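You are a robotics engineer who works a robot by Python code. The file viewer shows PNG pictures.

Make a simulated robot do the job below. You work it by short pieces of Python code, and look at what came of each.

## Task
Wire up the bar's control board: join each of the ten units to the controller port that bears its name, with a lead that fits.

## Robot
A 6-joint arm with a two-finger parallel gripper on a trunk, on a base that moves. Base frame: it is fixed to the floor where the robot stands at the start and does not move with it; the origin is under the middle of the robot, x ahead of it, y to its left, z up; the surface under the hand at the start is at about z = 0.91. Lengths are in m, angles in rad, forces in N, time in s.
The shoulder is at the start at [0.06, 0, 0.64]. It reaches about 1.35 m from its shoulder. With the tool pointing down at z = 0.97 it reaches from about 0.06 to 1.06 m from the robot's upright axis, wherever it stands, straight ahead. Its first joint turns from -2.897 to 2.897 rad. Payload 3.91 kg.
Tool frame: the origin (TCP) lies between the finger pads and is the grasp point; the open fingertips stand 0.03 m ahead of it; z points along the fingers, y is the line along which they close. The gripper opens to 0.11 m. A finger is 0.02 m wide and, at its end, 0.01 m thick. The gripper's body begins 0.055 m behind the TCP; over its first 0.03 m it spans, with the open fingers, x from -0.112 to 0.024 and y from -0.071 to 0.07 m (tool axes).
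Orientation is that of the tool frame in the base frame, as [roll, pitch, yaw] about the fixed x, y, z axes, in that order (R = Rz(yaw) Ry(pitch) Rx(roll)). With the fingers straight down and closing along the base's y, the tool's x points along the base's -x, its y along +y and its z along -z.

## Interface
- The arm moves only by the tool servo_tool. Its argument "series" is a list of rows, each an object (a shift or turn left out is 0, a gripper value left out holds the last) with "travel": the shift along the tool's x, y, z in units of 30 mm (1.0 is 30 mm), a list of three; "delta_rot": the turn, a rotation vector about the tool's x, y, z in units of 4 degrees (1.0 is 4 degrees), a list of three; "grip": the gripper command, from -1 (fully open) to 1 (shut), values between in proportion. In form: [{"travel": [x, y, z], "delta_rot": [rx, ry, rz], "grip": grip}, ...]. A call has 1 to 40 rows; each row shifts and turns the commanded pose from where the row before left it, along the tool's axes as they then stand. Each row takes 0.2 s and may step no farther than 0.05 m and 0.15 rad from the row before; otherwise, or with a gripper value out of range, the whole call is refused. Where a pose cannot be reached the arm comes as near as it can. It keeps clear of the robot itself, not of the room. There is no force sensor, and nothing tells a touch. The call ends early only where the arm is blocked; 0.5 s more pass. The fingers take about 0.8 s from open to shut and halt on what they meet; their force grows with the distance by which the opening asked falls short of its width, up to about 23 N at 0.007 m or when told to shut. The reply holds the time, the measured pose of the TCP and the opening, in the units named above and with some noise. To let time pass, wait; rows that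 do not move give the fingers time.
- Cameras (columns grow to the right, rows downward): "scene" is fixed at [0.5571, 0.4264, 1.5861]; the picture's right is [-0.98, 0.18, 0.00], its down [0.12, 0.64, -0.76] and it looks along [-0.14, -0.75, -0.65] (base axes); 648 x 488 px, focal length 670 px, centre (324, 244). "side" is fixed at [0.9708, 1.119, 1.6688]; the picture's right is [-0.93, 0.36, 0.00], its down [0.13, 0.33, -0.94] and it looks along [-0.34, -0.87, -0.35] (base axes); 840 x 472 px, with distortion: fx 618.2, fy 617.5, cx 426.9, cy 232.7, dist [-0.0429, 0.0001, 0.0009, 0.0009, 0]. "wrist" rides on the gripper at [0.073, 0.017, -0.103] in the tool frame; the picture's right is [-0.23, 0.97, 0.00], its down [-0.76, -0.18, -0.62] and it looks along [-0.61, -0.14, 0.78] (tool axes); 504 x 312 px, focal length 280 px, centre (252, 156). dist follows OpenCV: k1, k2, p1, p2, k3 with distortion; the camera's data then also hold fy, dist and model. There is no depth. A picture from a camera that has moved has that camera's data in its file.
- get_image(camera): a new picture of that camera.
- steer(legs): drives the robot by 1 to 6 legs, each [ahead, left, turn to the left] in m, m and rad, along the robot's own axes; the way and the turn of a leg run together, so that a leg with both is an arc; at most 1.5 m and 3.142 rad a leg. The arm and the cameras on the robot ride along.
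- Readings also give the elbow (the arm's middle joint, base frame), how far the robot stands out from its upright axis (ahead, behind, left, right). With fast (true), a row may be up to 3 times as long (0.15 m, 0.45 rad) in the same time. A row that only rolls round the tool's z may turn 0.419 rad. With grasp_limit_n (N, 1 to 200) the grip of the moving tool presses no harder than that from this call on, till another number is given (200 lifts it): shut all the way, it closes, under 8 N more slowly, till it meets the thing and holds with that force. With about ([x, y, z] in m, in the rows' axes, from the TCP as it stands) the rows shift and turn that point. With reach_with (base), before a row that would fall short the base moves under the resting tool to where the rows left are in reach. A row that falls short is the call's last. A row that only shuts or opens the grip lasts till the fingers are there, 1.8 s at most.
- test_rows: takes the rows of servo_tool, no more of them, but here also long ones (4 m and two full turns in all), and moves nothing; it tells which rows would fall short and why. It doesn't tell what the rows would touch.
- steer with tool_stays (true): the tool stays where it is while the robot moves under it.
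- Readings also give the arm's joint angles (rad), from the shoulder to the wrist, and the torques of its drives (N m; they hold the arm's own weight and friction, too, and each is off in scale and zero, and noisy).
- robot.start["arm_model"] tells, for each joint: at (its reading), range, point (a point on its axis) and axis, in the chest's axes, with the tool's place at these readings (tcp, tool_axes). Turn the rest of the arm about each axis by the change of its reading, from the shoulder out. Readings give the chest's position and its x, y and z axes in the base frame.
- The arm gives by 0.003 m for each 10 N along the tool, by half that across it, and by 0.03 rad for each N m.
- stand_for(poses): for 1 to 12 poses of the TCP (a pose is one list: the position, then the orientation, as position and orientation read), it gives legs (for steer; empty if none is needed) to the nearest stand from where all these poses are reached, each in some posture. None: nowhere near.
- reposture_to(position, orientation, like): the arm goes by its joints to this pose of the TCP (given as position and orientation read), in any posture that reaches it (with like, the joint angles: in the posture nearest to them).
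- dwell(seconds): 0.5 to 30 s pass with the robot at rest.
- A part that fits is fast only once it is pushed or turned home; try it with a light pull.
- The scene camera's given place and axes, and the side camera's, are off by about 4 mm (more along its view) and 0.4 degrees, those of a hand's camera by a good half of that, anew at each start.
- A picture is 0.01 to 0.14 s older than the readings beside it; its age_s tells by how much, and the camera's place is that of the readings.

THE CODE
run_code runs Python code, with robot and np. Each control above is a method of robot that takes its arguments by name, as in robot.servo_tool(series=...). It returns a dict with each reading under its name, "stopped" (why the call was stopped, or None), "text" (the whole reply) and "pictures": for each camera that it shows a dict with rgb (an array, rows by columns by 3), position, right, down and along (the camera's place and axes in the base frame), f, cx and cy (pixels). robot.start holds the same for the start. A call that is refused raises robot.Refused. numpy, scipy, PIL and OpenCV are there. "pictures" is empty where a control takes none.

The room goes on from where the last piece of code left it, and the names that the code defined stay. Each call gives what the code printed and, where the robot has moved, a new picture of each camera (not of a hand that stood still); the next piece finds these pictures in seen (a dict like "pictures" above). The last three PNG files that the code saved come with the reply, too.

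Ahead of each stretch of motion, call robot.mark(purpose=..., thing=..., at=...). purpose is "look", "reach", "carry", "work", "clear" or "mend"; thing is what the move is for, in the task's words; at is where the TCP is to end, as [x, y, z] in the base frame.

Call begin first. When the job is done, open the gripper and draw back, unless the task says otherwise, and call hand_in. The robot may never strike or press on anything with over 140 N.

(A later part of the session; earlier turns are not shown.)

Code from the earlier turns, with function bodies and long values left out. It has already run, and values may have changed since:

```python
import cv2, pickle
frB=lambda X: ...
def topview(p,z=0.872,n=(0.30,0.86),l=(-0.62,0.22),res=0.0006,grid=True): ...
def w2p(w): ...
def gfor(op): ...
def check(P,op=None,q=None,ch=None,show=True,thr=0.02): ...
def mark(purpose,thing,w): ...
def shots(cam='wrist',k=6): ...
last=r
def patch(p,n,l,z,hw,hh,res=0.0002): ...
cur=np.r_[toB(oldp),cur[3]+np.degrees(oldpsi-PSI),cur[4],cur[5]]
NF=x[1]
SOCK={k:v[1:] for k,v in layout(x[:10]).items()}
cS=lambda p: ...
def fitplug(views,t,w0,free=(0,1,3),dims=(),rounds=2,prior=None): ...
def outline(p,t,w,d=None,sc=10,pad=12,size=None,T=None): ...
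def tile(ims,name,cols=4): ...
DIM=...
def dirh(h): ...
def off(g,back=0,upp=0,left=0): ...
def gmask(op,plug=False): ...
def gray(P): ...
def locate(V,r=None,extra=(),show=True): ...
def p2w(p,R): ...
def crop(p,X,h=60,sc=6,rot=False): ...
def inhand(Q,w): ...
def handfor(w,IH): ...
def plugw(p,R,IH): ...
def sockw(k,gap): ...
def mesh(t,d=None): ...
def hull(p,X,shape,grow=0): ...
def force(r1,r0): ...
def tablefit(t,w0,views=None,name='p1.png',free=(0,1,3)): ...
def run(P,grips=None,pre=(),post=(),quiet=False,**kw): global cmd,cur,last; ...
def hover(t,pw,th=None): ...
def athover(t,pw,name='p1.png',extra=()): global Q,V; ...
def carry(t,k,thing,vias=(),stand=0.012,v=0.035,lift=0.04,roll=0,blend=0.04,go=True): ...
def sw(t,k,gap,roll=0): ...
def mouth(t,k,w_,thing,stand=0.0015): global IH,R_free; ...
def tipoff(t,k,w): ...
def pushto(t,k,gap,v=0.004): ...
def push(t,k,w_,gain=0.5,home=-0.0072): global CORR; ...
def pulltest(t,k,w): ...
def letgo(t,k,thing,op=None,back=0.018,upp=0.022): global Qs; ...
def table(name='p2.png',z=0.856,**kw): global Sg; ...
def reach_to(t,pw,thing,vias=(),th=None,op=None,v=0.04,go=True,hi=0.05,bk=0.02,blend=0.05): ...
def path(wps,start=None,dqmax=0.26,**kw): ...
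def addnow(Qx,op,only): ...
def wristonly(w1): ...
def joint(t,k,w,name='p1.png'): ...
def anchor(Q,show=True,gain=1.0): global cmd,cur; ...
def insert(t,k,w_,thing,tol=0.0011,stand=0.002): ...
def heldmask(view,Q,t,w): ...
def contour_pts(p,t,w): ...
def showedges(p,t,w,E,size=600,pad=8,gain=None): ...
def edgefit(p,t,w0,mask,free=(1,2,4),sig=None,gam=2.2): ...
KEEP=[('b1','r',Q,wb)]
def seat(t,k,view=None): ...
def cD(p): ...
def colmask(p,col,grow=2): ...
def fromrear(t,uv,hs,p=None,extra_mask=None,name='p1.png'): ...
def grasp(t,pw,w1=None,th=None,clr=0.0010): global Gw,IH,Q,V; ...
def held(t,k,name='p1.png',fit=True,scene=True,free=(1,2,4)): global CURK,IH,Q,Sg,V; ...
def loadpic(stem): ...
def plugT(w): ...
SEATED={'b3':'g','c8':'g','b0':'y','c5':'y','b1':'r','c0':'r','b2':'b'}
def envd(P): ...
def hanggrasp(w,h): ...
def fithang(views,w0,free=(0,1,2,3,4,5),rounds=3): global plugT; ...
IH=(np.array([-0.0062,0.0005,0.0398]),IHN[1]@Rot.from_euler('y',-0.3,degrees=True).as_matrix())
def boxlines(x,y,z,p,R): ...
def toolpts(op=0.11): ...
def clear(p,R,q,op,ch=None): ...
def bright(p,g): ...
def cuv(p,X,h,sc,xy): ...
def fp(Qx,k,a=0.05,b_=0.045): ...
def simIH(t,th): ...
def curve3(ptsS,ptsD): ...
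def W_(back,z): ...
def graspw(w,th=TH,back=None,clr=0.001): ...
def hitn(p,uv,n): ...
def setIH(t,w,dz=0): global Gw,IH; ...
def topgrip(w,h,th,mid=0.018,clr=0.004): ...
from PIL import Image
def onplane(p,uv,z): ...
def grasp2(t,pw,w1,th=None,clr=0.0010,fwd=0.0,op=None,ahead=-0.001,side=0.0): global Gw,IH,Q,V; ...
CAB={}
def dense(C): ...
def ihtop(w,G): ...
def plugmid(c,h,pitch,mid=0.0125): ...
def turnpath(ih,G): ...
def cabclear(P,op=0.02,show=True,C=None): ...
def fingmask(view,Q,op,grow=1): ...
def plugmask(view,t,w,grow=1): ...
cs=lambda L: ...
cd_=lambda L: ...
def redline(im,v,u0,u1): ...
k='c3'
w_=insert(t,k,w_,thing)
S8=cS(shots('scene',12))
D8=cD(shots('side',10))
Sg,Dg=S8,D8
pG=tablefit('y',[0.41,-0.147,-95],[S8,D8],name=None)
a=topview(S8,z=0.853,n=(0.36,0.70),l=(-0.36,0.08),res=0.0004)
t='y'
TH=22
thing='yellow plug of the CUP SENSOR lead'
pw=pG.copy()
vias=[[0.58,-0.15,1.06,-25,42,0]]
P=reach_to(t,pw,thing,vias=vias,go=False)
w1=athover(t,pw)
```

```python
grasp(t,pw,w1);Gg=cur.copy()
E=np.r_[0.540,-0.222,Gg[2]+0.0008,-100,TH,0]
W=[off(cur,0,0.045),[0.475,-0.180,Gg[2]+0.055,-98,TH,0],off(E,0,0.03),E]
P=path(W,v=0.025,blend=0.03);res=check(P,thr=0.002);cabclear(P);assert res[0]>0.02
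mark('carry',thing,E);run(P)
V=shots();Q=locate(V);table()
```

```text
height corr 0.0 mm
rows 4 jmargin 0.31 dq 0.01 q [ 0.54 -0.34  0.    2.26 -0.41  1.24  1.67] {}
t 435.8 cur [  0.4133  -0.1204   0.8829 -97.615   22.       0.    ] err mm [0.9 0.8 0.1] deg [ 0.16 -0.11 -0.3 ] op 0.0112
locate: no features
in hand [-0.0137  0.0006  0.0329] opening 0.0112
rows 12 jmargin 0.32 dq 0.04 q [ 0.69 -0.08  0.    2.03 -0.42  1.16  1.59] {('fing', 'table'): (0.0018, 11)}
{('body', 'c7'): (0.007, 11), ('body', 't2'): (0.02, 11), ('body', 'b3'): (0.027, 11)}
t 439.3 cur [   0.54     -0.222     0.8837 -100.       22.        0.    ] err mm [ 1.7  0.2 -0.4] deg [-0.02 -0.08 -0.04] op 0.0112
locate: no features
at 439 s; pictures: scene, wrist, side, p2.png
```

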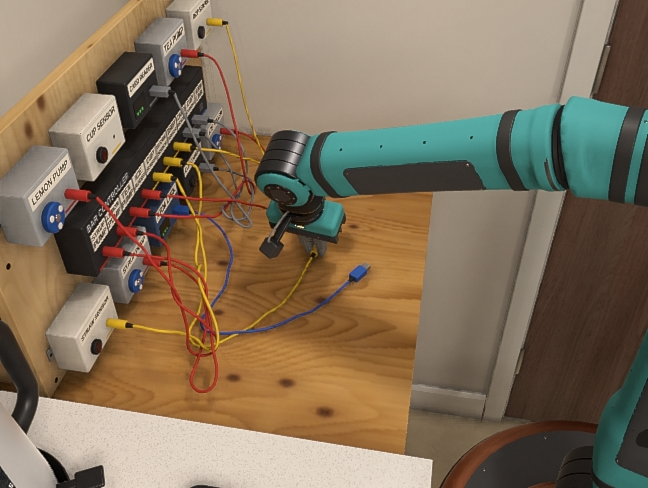

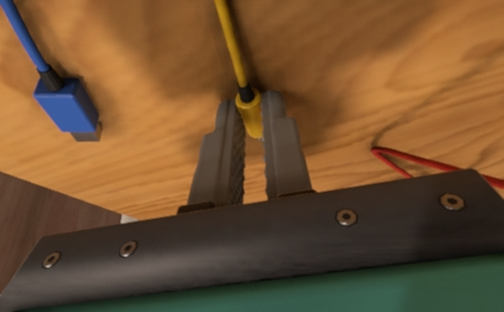

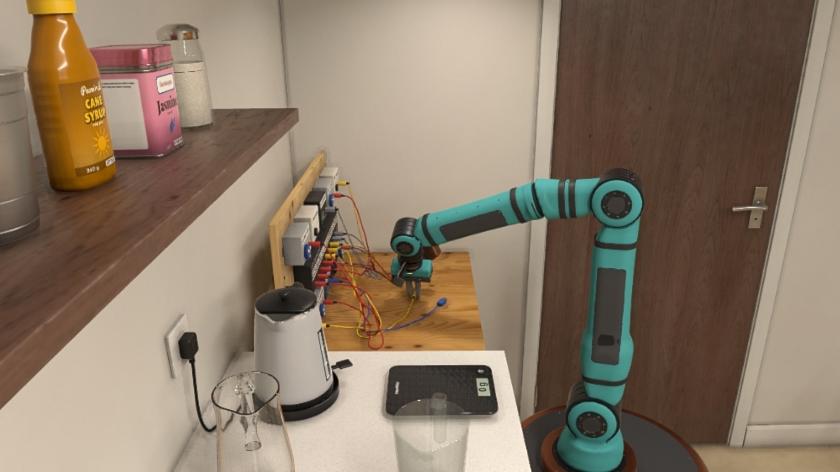

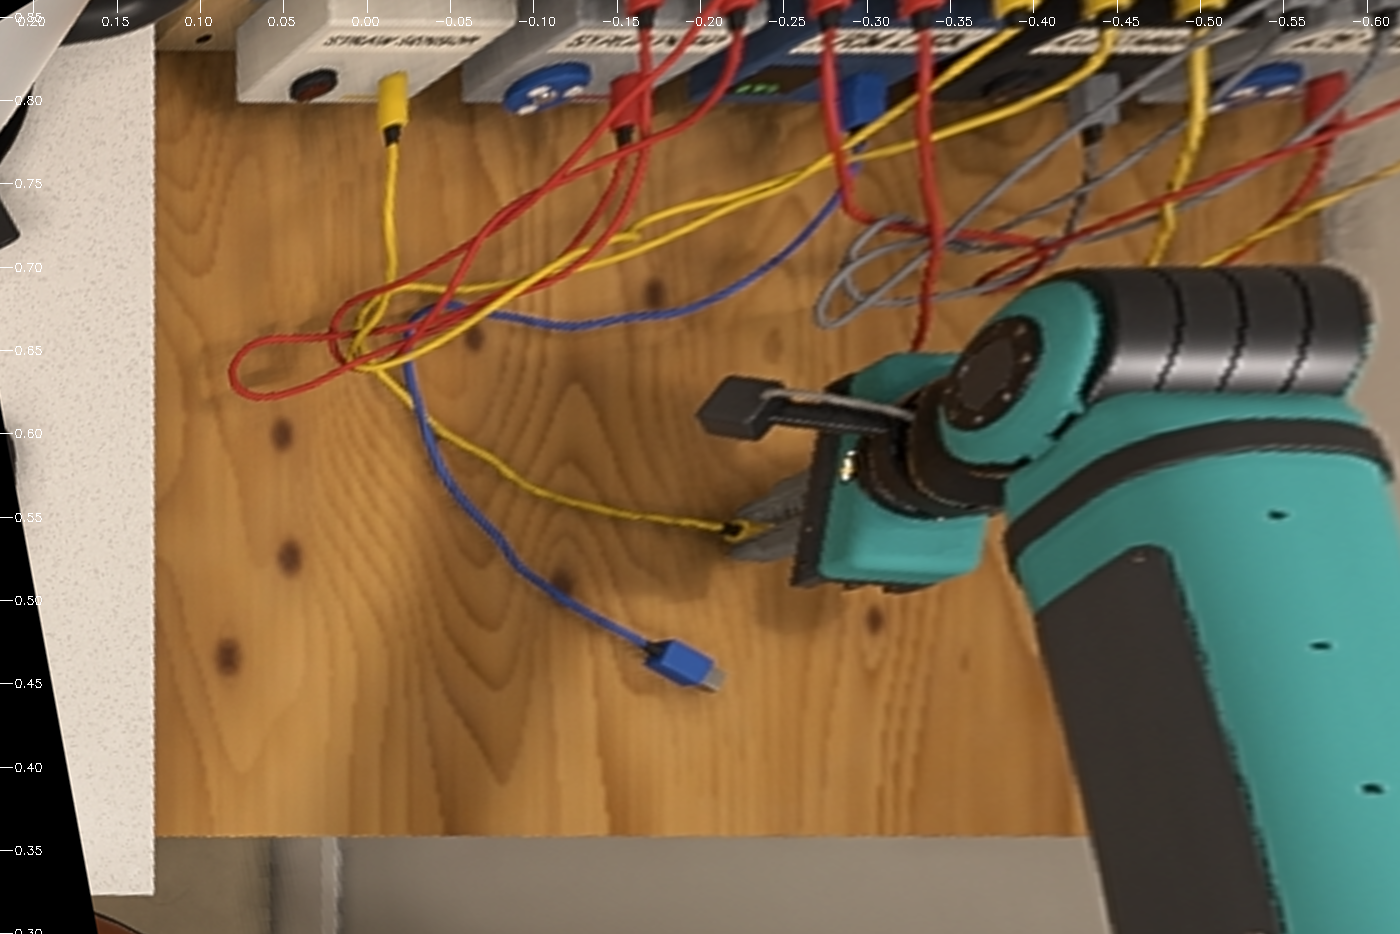

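```python
Dg=cD(shots('side',6));Q['mask']=gmask(last['opening'])
pJ=tablefit('b',[0.455,-0.2,-113],[Sg,Dg],name=None);w1,_,c_=fitplug([Q],'b',pJ,free=(0,1,3),rounds=2);print(w1,c_)
tile([outline(Sg,'b',pJ,size=500,pad=16),outline(Dg,'b',pJ,size=500,pad=16),outline(Q,'b',w1,size=500,pad=16)],'p1.png',3)
TH=52.5;G,Hv=hover('b',pJ)
W=[off(cur,0,0.035),[0.49,-0.175,0.935,-108,42,0],Hv]
P=path(W,v=0.03,blend=0.03);res=check(P,op=0.028,thr=0.02);cabclear(P[3:]);check([G],q=res[3],op=0.028)
```

```text
plug b [   0.4557   -0.1979    0.8563 -118.9209    0.        0.    ] cost 2.37
[   0.4572   -0.1989    0.8563 -118.3244    0.        0.    ] 4.823813844775181
rows 9 jmargin 0.42 dq 0.12 q [ 0.44 -0.08  0.    2.14 -0.81  1.58  2.21] {('fing', 'table'): (0.0112, 0)}
{}
rows 1 jmargin 0.39 dq 0.03 q [ 0.46 -0.08  0.    2.17 -0.81  1.54  2.23] {('fing', 'table'): (0.001, 0), ('cam', 'table'): (0.0183, 0)}
at 439 s; pictures: p1.png
```

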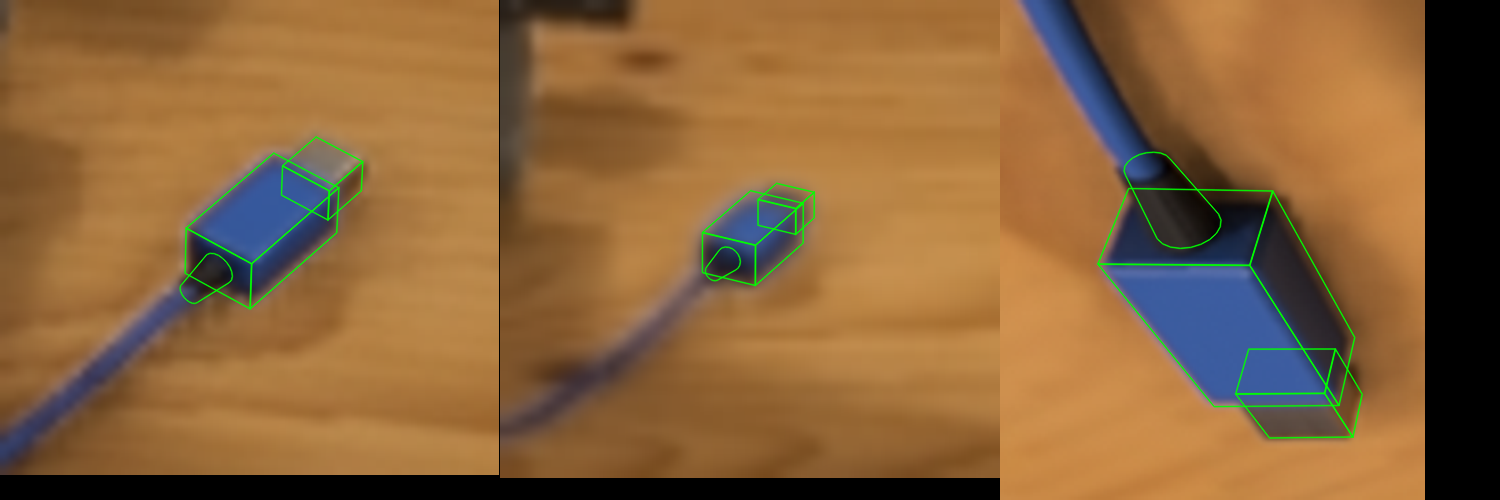

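```python
mark('clear',thing,off(cur,0,0.035));t='b';thing='blue plug of the ARM LINK lead';pw=pJ.copy()
run(np.zeros((0,6)),pre=[{'grip':gfor(0.028)}],quiet=True) if False else None
mark('reach',thing,G);run(P,pre=[{'grip':gfor(0.028)}])
w1=athover(t,pw);table()
```

```text
t 442.1 cur [   0.4769   -0.1597    0.8955 -118.9209   52.5       0.    ] err mm [1.6 0.8 0.3] deg [ 0.17 -0.44 -0.13] op 0.0284
locate: no features
wrist fit: along 0.6 left 0.7 mm, heading -118.9 (-0.0) cost 3.88 | hand-cmd [0.7 0.5 0.3]
at 442 s; pictures: scene, wrist, side, p1.png, p2.png
```

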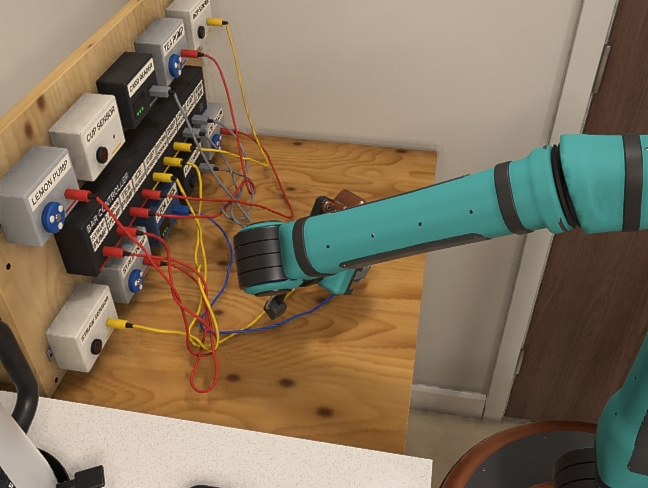

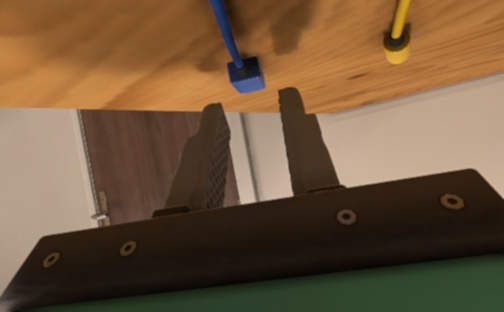

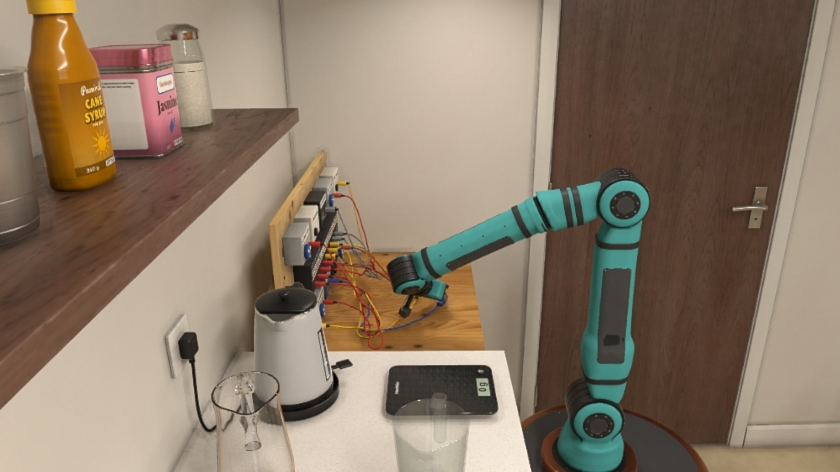

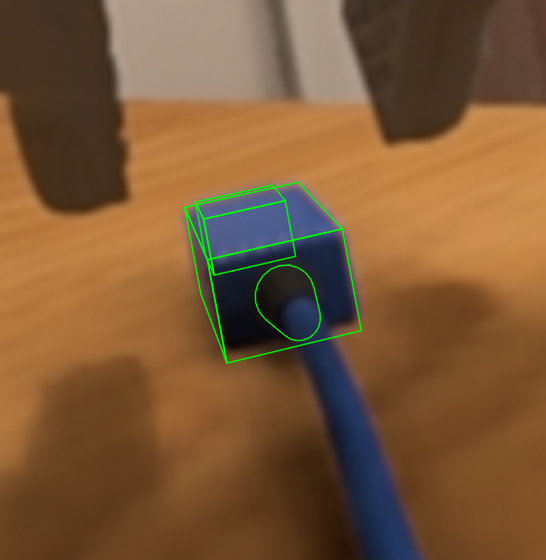

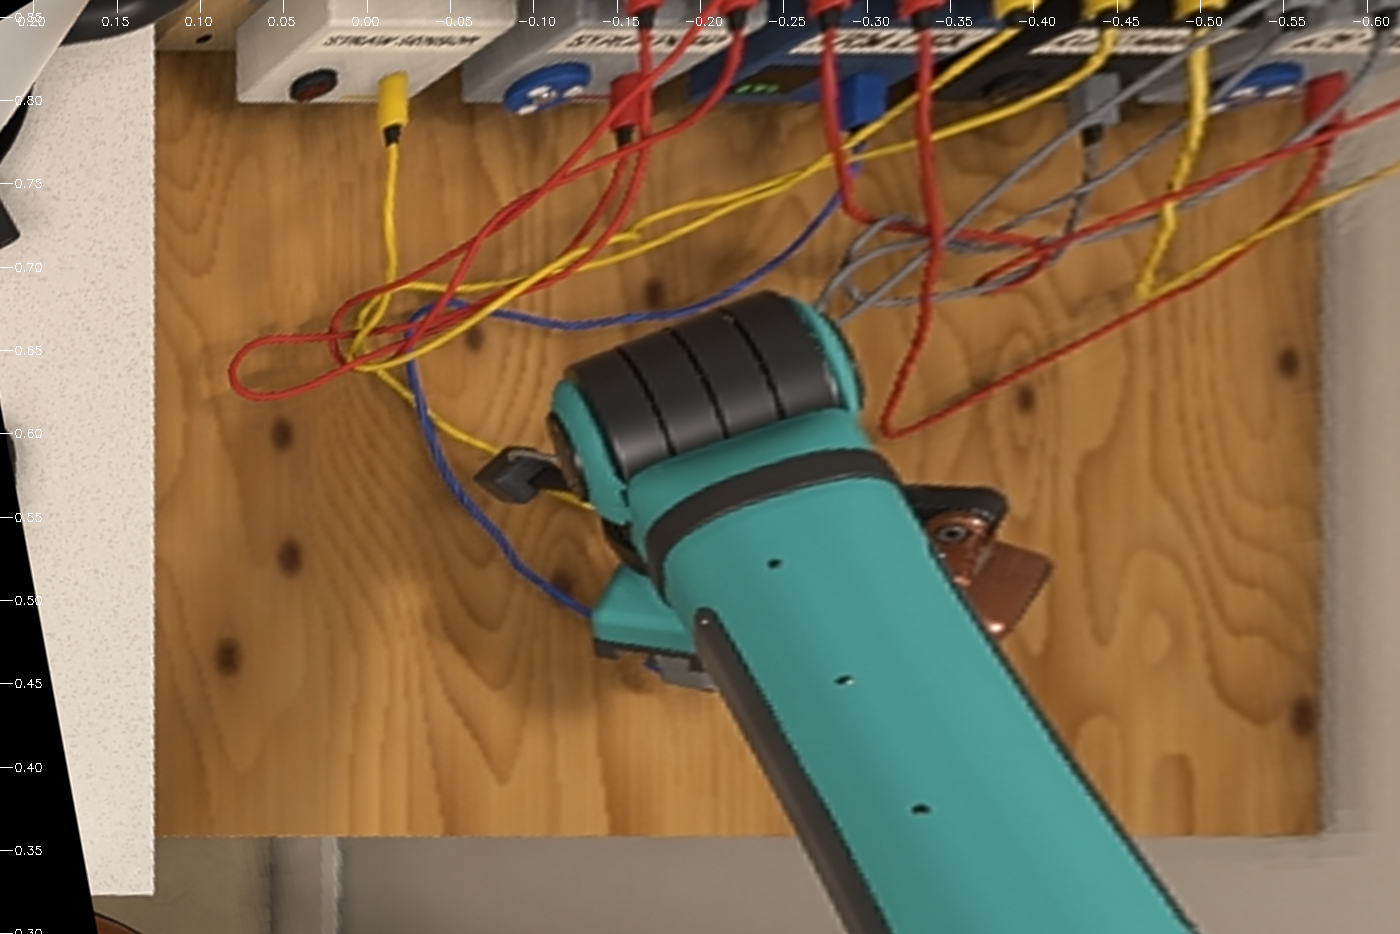

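```python
grasp(t,pw,w1);k='c9';thing='ARM LINK lead'
A=handfor(sockw(k,DIM[t]['tl']+0.012),IH);A[3]-=360*round(A[3]/360);print(A)
W=[off(cur,0,0.05),[0.455,-0.185,1.09,-100,A[4],0],[0.47,-0.32,1.15,-40,A[4],0],[0.55,-0.425,1.07,0,A[4],0],off(A,0.11,0.015)]
P=path(W,v=0.035,blend=0.06);res=check(P,thr=0.02);cabclear(P);assert res[0]>0.02
mx=0
for w in P:
    pl=plugw(*w2p(w),IH);mx=max(mx,np.linalg.norm(pl[:3]-0.037*dirh(pl[3])-[0.752,-0.245,0.897]))
print('max chord',mx);assert mx<0.44
mark('carry',thing,A);run(P)
S8=cS(shots('scene',8));D8=cD(shots('side',8));Sg,Dg=S8,D8
X1b=[0.62,-0.30,0.93]
Image.fromarray(crop(S8,frB(X1b),110,5)).save('p2.png');Image.fromarray(crop(D8,frB(X1b),60,9)).save('p3.png')
```

```text
height corr -0.3 mm
rows 4 jmargin 0.40 dq 0.01 q [ 0.46 -0.07  0.    2.17 -0.81  1.54  2.23] {}
t 443.8 cur [   0.4737   -0.167     0.8772 -118.9329   52.5       0.    ] err mm [ 0.5  0.5 -0.4] deg [ 0.06  0.31 -0.09] op 0.0162
locate: no features
in hand [-0.0064  0.0006  0.0401] opening 0.0162
[ 0.7296 -0.426   1.0163 -0.     51.1     0.    ]
rows 25 jmargin 0.40 dq 0.26 q [ 1.2   0.02  0.    1.77  0.85  0.87 -1.25] {('fing', 'table'): (0.0127, 0)}
{}
max chord 0.36608499769793945
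t 449.4 cur [ 0.6196 -0.426   1.0313 -0.     51.1     0.    ] err mm [-0.2 -0.7 -0.2] deg [0.09 0.16 0.08] op 0.0162
at 449 s; pictures: scene, wrist, side, p2.png, p3.png
```

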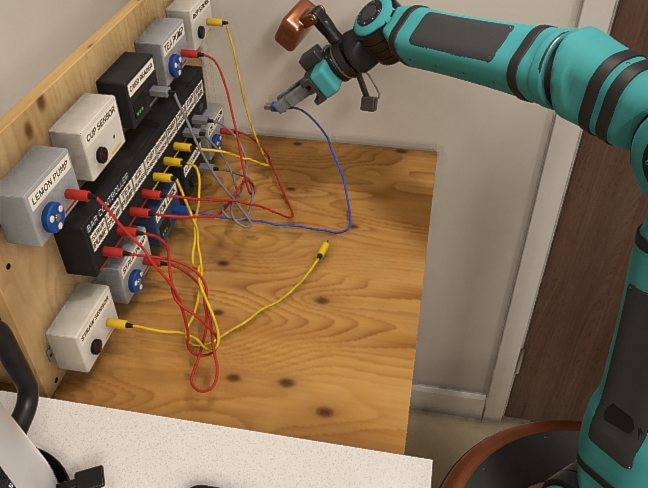

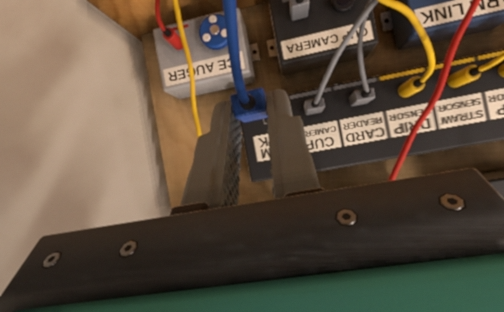

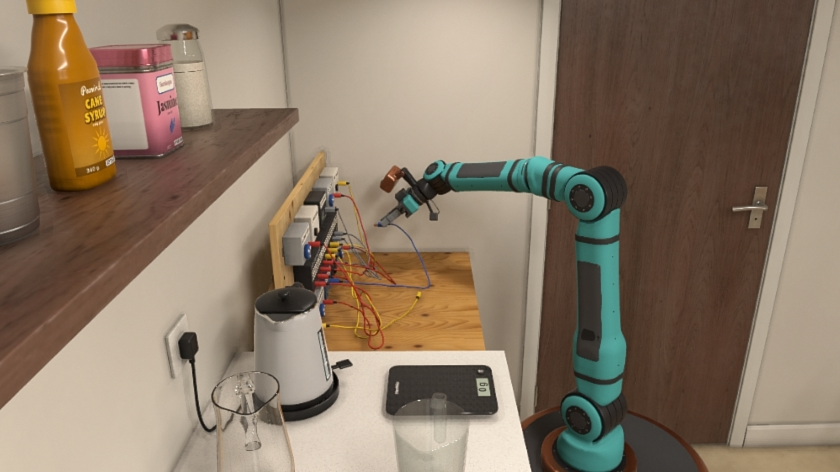

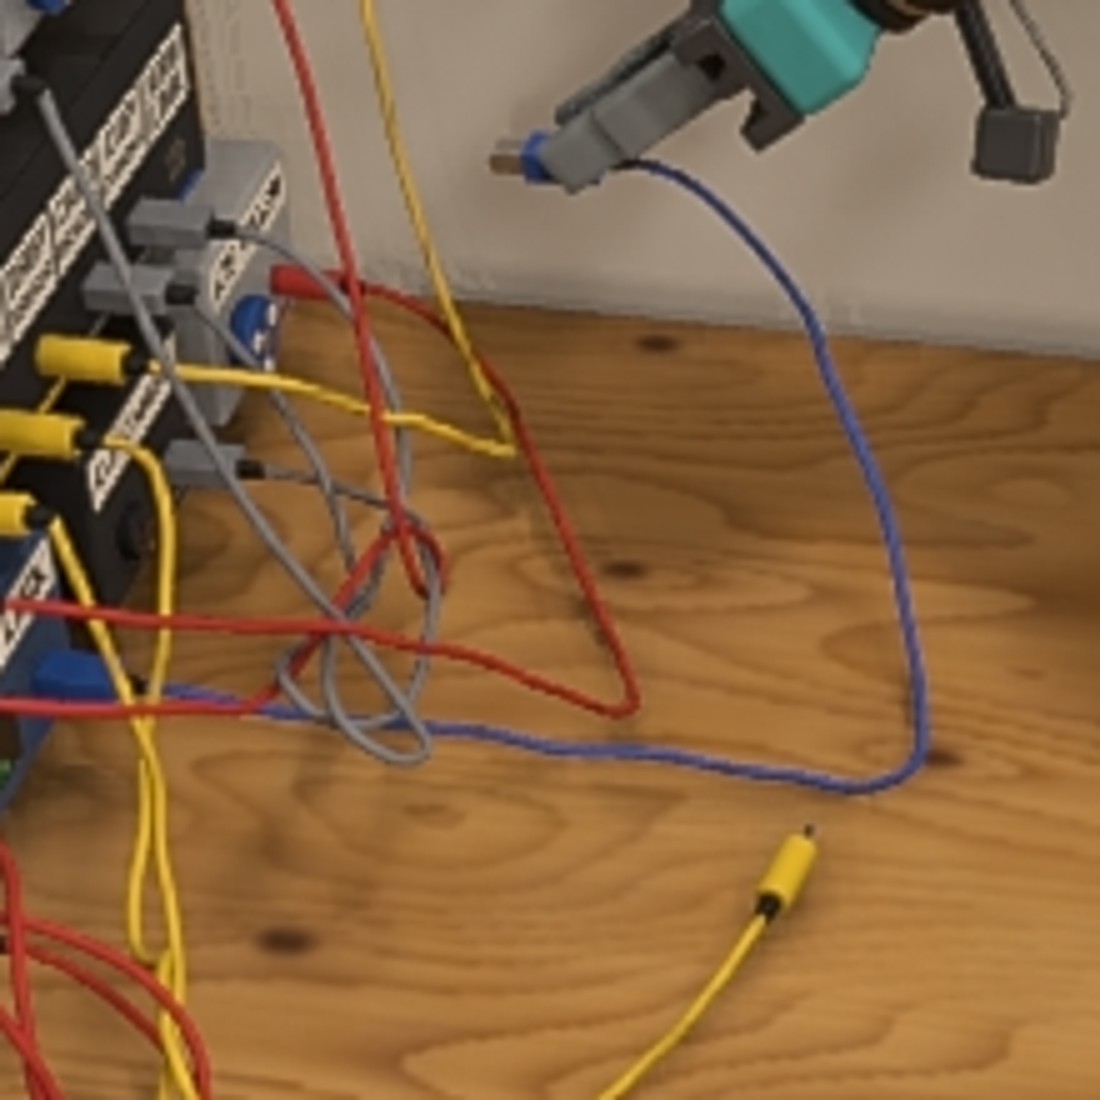

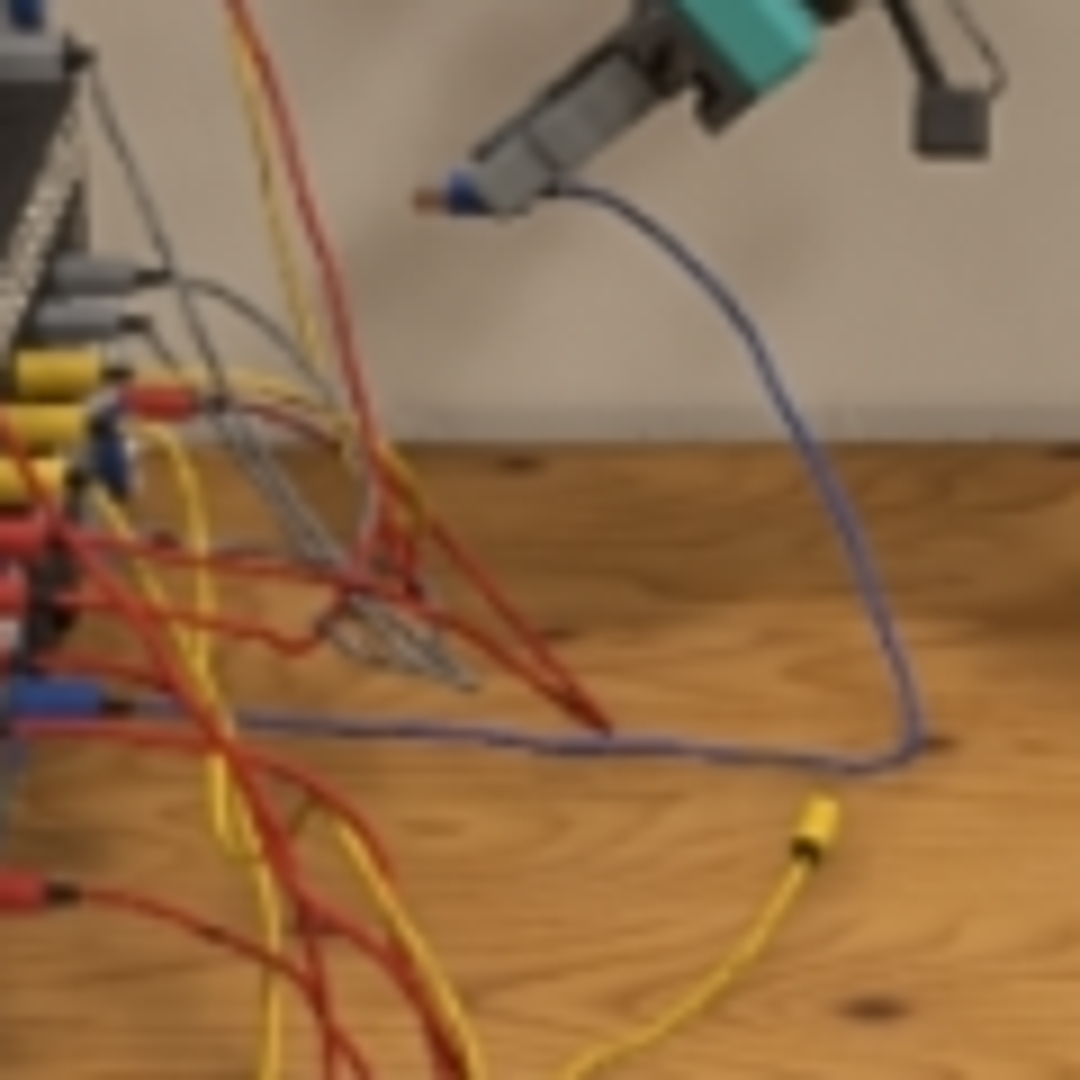

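```python
P=path([off(A,0.03,0.001),A],v=0.025,blend=0.02);res=check(P,thr=0.012);run(P)
w_=held(t,k)
for kk,tt,Qk,wk in KEEP:
    if tt=='b':print(kk,wk)
```

```text
rows 7 jmargin 0.81 dq 0.03 q [ 1.08  0.15  0.    1.64  0.81  0.78 -1.14] {}
t 451.3 cur [ 0.7296 -0.426   1.0163 -0.     51.1     0.    ] err mm [ 1.1 -1.6 -1.9] deg [0.09 0.16 0.08] op 0.0162
locate: 10 feats, med 0.17 px, shift from readings [ 0.1  0.5 -0.6] [-0.04 -0.01 -0.14]
shading fit [ 0.    0.19 -0.97  0.   -1.9   0.  ] cost 0.90
edge fit    [ 0.    0.04 -0.85  0.   -1.25  0.  ] {'front': 2, 'rear': 6, 'rel': 16} 0.09
edge fit    [ 0.    0.28 -1.22  0.   -2.38  0.  ] {'front': 7, 'rear': 18, 'rel': 13} 0.33
gap of body 22.0 mm; tip off socket l,z [-0.25 -4.13] yaw,pitch,roll [ 0.05 -2.03 -0.03] | hand-cmd [ 1.  -0.5 -2.6]
b2 [ 0.7637 -0.2439  0.8956  0.0093  0.5255  0.1279]
c9 [ 0.7658 -0.4256  0.9924  0.0463 -2.0269 -0.0284]
at 451 s; pictures: scene, wrist, side, p1.png
```

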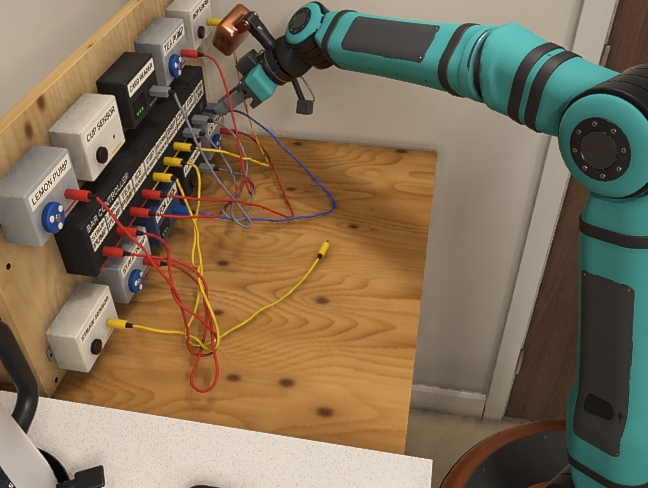

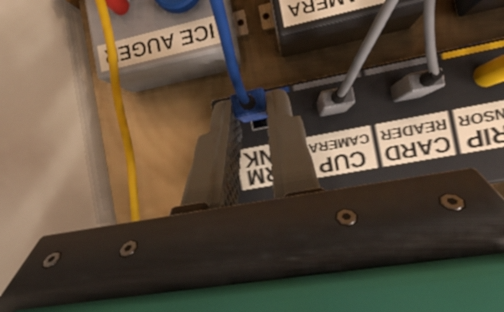

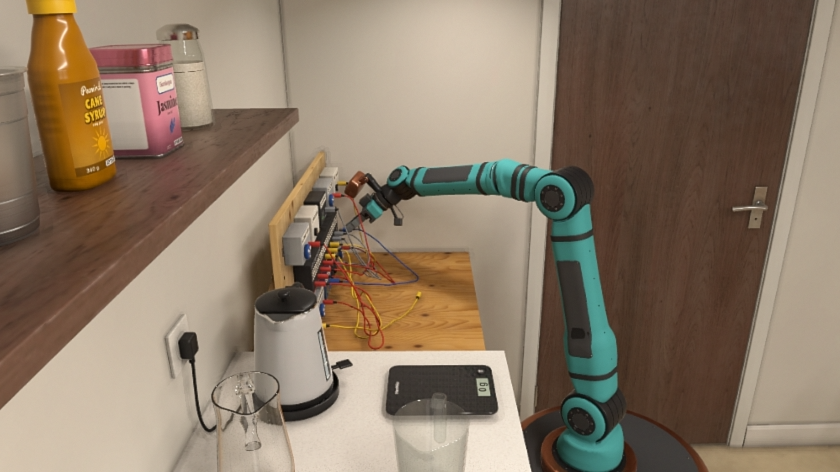

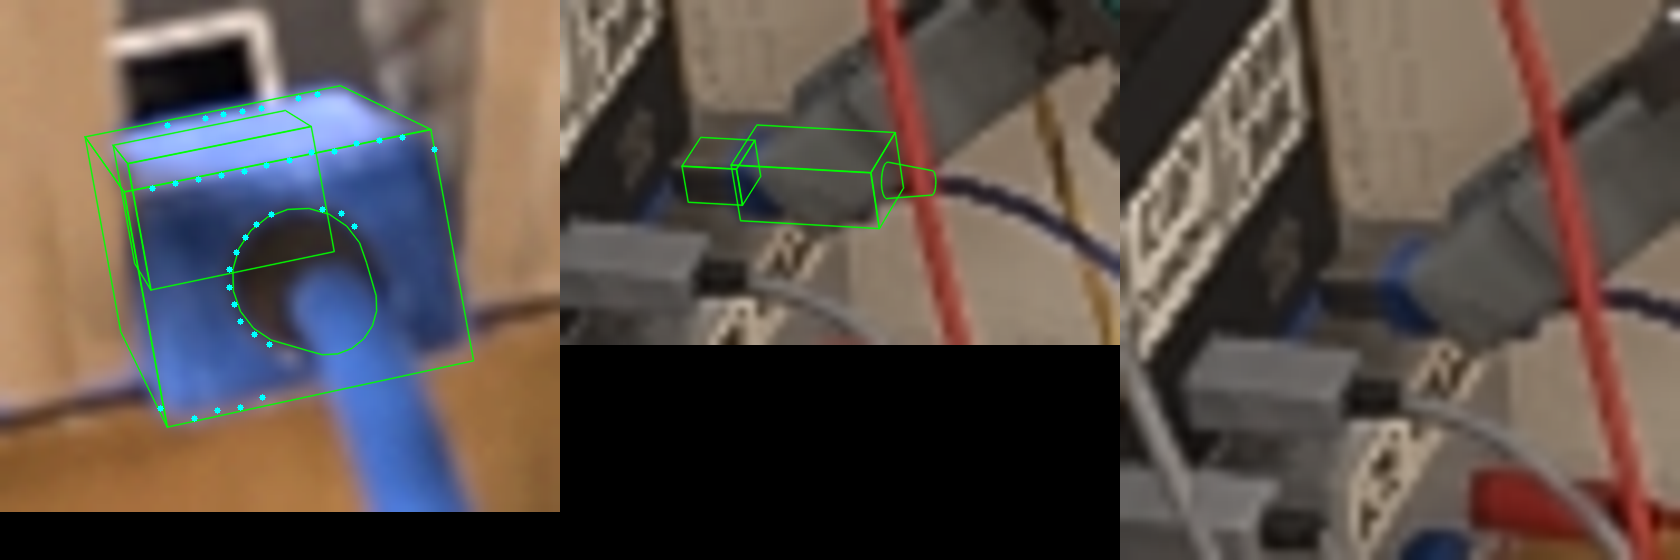

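```python
l,z=SOCK[k];im=np.clip(patch(Q,NF,l,z,0.014,0.012,0.00004),0,255).astype('u1').copy();H_,W_=im.shape[:2]
a_,b2_=DIM['b']['tw']/2/0.00004,DIM['b']['th']/2/0.00004
cv2.rectangle(im,(int(W_/2-a_),int(H_/2-b2_)),(int(W_/2+a_),int(H_/2+b2_)),(0,255,0),1)
kk,tt,Qk,wk=[x for x in KEEP if x[1]=='b'][0];l,z=SOCK[kk];im2=np.clip(patch(Qk,NF,l,z,0.014,0.012,0.00004),0,255).astype('u1').copy()
cv2.rectangle(im2,(int(W_/2-a_),int(H_/2-b2_)),(int(W_/2+a_),int(H_/2+b2_)),(0,255,0),1)
Image.fromarray(np.hstack([im,im2])).save('p1.png')
```

```text
at 451 s; pictures: p1.png
```

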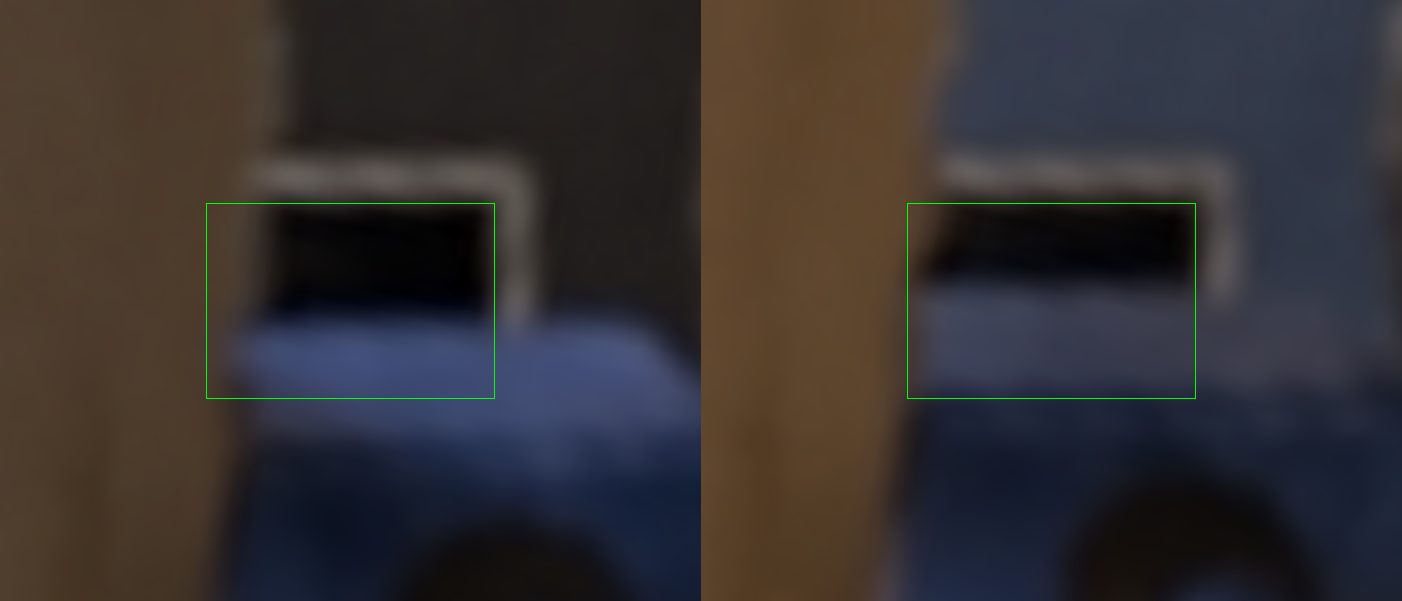

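```python
w_[4]+=0.3;w_[2]+=0.00005
w_=insert(t,k,w_,thing)
```

```text
rows 4 jmargin 0.93 dq 0.01 q [ 1.07  0.16  0.    1.63  0.85  0.76 -1.16] {}
t 452.6 cur [ 0.739  -0.4262  1.0163 -0.0008 52.6965  0.    ] err mm [-0.7  0.4  0.4] deg [ 0.16  0.16 -0.28] op 0.0162
locate: 10 feats, med 0.16 px, shift from readings [ 0.  -0.4 -0.3] [-0.07 -0.02 -0.11]
gap of body 13.6 mm; tip off socket l,z [-0.44 -0.21] yaw,pitch,roll [-0.22 -0.05  0.09] | hand-cmd [-0.6 -0.3 -0.2]
  pushed to 0.0045 force [ 6.9 -3.1  2.1]
locate: 9 feats, med 0.23 px, shift from readings [-0.  -0.6 -0.5] [-0.07 -0.06 -0.2 ]
gap of body 7.5 mm; tip off socket l,z [0.24 0.36] yaw,pitch,roll [ 0.05 -0.45  0.29] | hand-cmd [-2.8 -0.1  0.6]
  pushed to -0.0072 force [20.5 -4.2  3.5]
locate: 9 feats, med 0.23 px, shift from readings [-0.4  0.5  0. ] [-0.09 -0.08 -0.14]
gap of body 1.2 mm; tip off socket l,z [0.26 0.29] yaw,pitch,roll [-0.02 -1.    0.32] | hand-cmd [-8.  -0.1  1. ]
at 455 s; pictures: scene, wrist, side, p1.png
```

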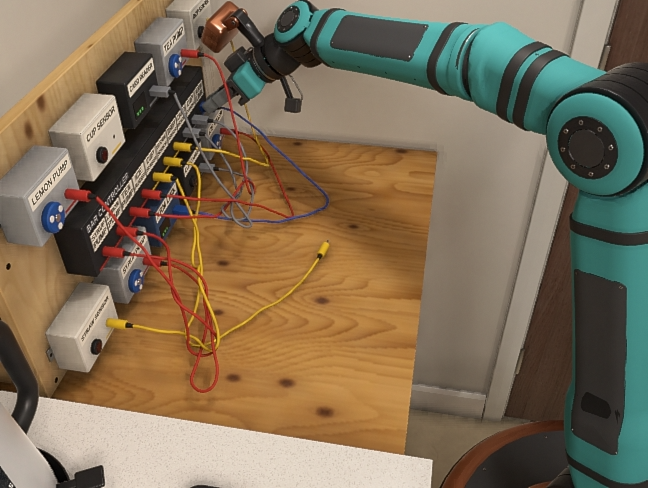

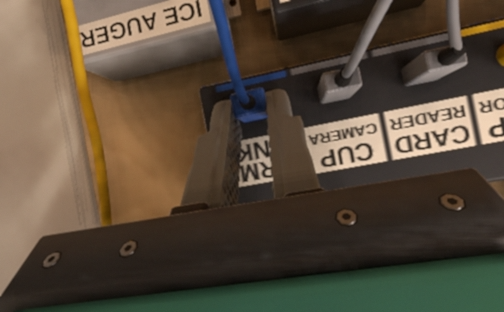

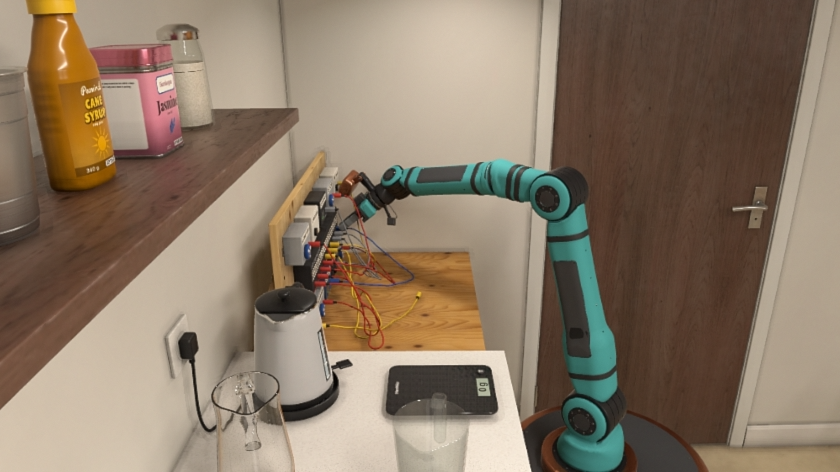

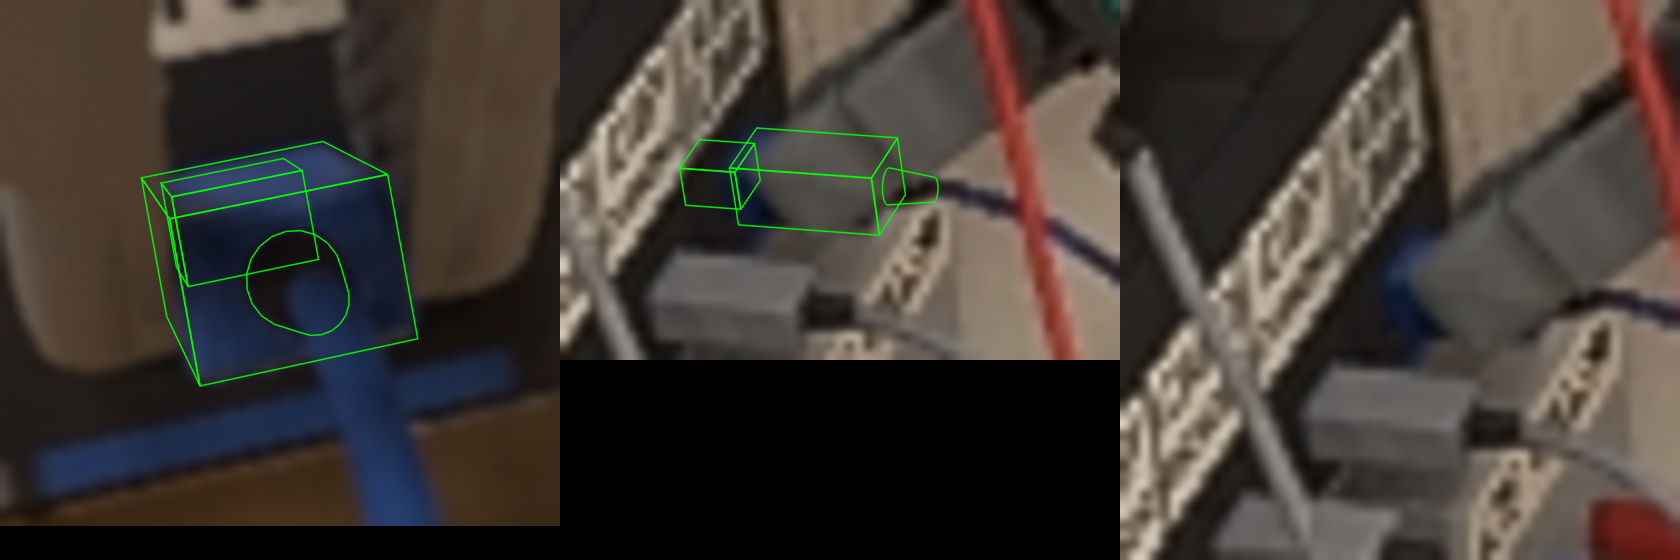

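```python
if pulltest(t,k,w_):
    letgo(t,k,thing,0.024,back=0.045,upp=0.025);SEATED[k]=t;CURK=None
table();Dg=cD(shots('side',6))
tile([outline(Sg,'b',sockw('c9',0),size=500),outline(Sg,'g',sockw('c8',0),size=500)],'p3.png',2)
```

```text
pull: force [-3.4  0.2 -0.8]
locate: 7 feats, med 0.22 px, shift from readings [ 0.2  0.4 -0.5] [-0.01 -0.02 -0.14]
gap of body 1.2 mm; tip off socket l,z [0.32 0.28] yaw,pitch,roll [-0.19 -0.03  0.13] | hand-cmd [1.4 0.4 0.3]
  came out by 0.06 mm
locate: 8 feats, med 0.12 px, shift from readings [-0.5  0.3 -0.7] [ 0.02  0.01 -0.1 ]
seated plug off [ 0.    0.02 -0.18 -0.31  0.21  0.  ] cost 1.69
at 458 s; pictures: scene, wrist, side, p1.png, p2.png, p3.png
```

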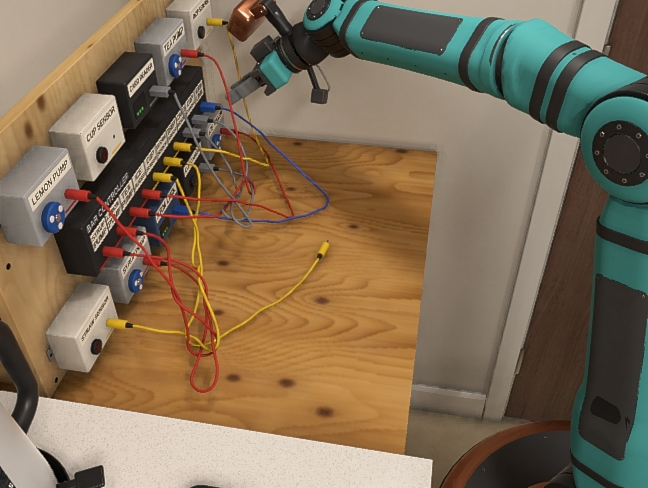

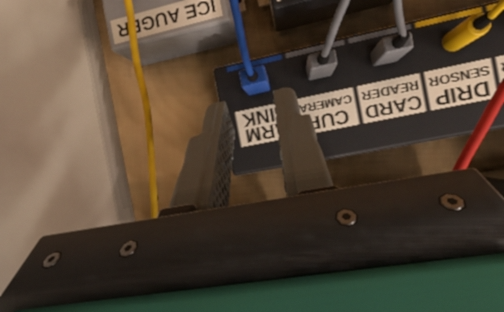

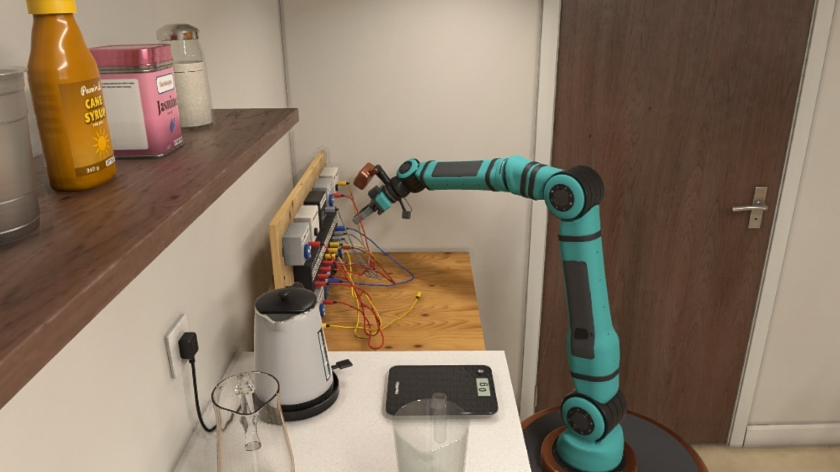

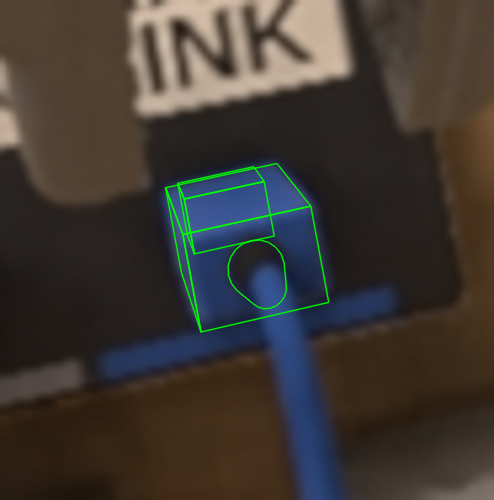

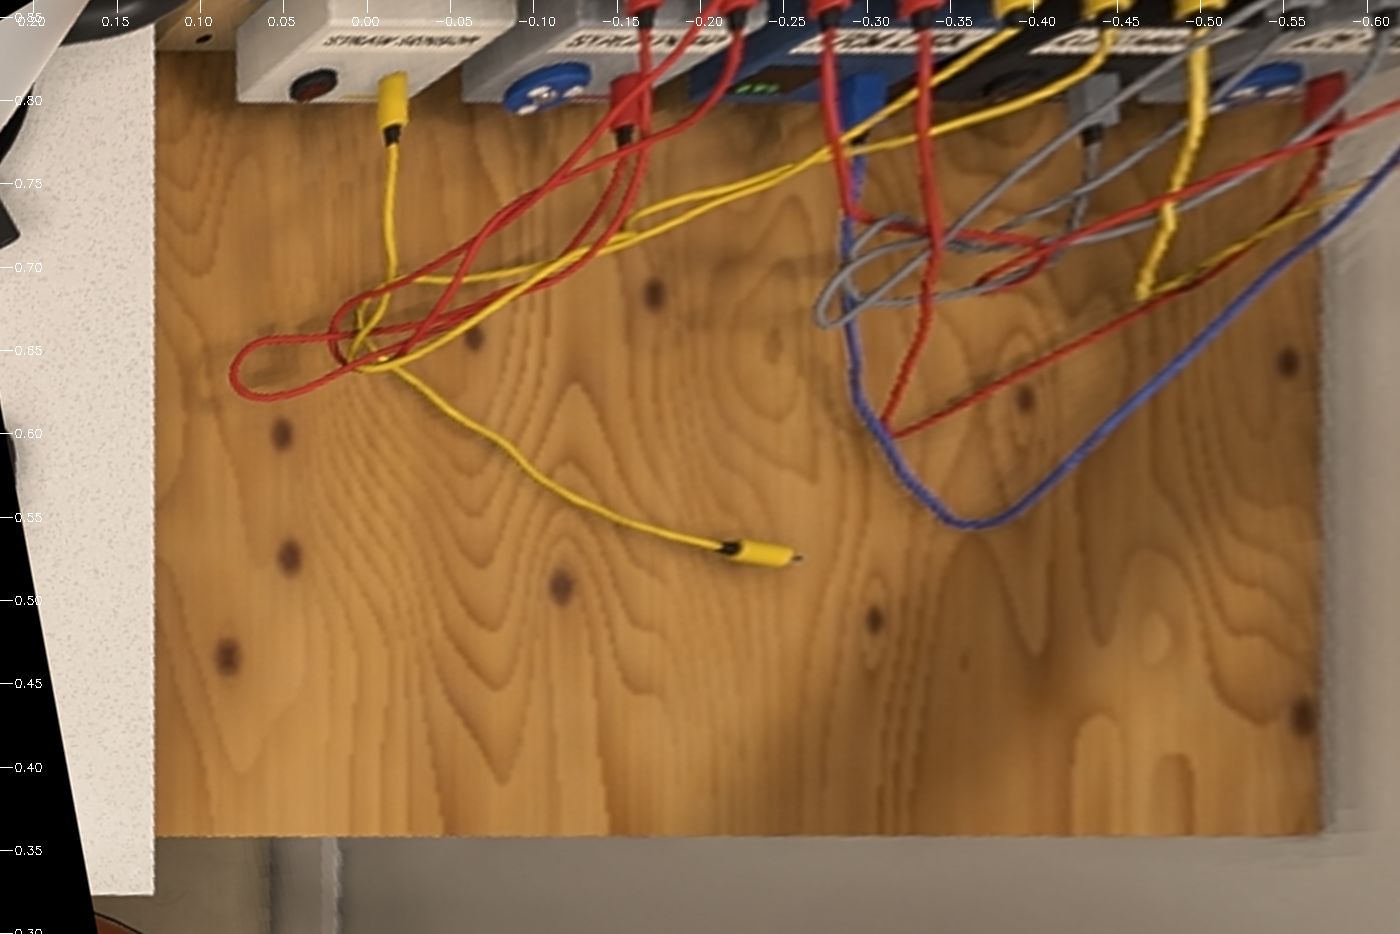

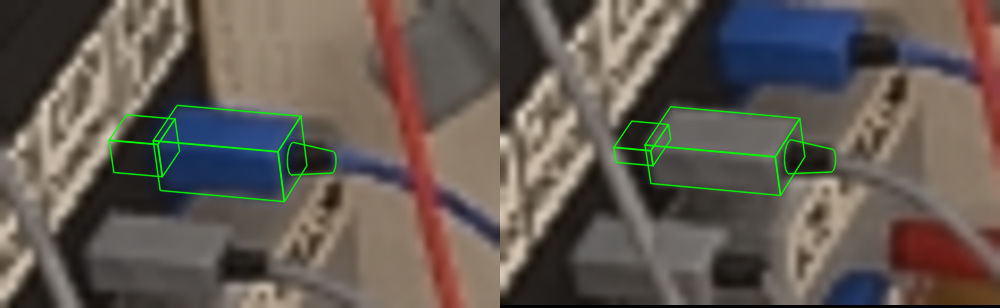

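```python
t='y';TH=30;thing='yellow plug of the CUP SENSOR lead';pw=tablefit(t,[0.526,-0.25,-100],[Sg,Dg],name=None)
X1b=[0.62,-0.30,0.93]
cs=lambda L:[cuv(S8,X1b,110,5,x) for x in L];cd_=lambda L:[cuv(D8,X1b,60,9,x) for x in L]
CAB['t2']=curve3(cs([(42,92),(110,250),(190,420),(270,555),(350,640),(405,705),(428,748)]),cd_([(90,70),(170,270),(240,440),(320,555),(400,620),(450,665),(478,688)]))
CAB['c3']=curve3(cs([(10,605),(170,622),(340,628),(470,658),(570,697),(625,712)]),cd_([(70,540),(200,560),(340,580),(450,620),(540,680),(610,730)]))
CAB['c7']=CAB['t2'][-2:];CAB.pop('b3');CAB['c9']=np.array([[0.75,-0.425,0.996],[0.70,-0.42,0.975],[0.62,-0.39,0.90],[0.55,-0.36,0.86]])
print(CAB['t2'].round(3).tolist(),CAB['c3'].round(3).tolist())
vias=[[0.585,-0.42,1.075,0,48,0],[0.53,-0.27,1.03,-65,34,0]]
P=reach_to(t,pw,thing,vias=vias,go=False);cabclear(P);cabclear([graspw(pw,TH)])
```

```text
plug y [   0.5259   -0.2467    0.8563 -100.3292    0.        0.    ] cost 1.88
[[0.754, -0.25, 1.115], [0.737, -0.241, 1.069], [0.717, -0.235, 1.015], [0.694, -0.229, 0.97], [0.669, -0.224, 0.943], [0.647, -0.211, 0.93], [0.635, -0.194, 0.927]] [[0.751, -0.161, 0.992], [0.711, -0.184, 0.974], [0.671, -0.225, 0.947], [0.64, -0.258, 0.915], [0.614, -0.286, 0.88], [0.601, -0.31, 0.857]]
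rows 21 jmargin 0.52 dq 0.25 q [ 0.62 -0.1   0.    2.05 -0.56  1.21  1.7 ] {}
{}
{}
at 458 s; pictures: none, as the robot has not moved
```

```python
reach_to(t,pw,thing,vias=vias,op=0.024)
w1=athover(t,pw)
```

```text
rows 21 jmargin 0.52 dq 0.25 q [ 0.62 -0.1   0.    2.05 -0.56  1.21  1.7 ] {}
t 463.1 cur [   0.5324   -0.2111    0.9003 -100.3292   30.        0.    ] err mm [0.7 0.6 2.2] deg [ 0.07  0.22 -0.1 ] op 0.0241
locate: no features
wrist fit: along 0.7 left 0.5 mm, heading -99.1 (1.2) cost 2.96 | hand-cmd [0.4 0.6 2.5]
at 463 s; pictures: scene, wrist, side, p1.png
```

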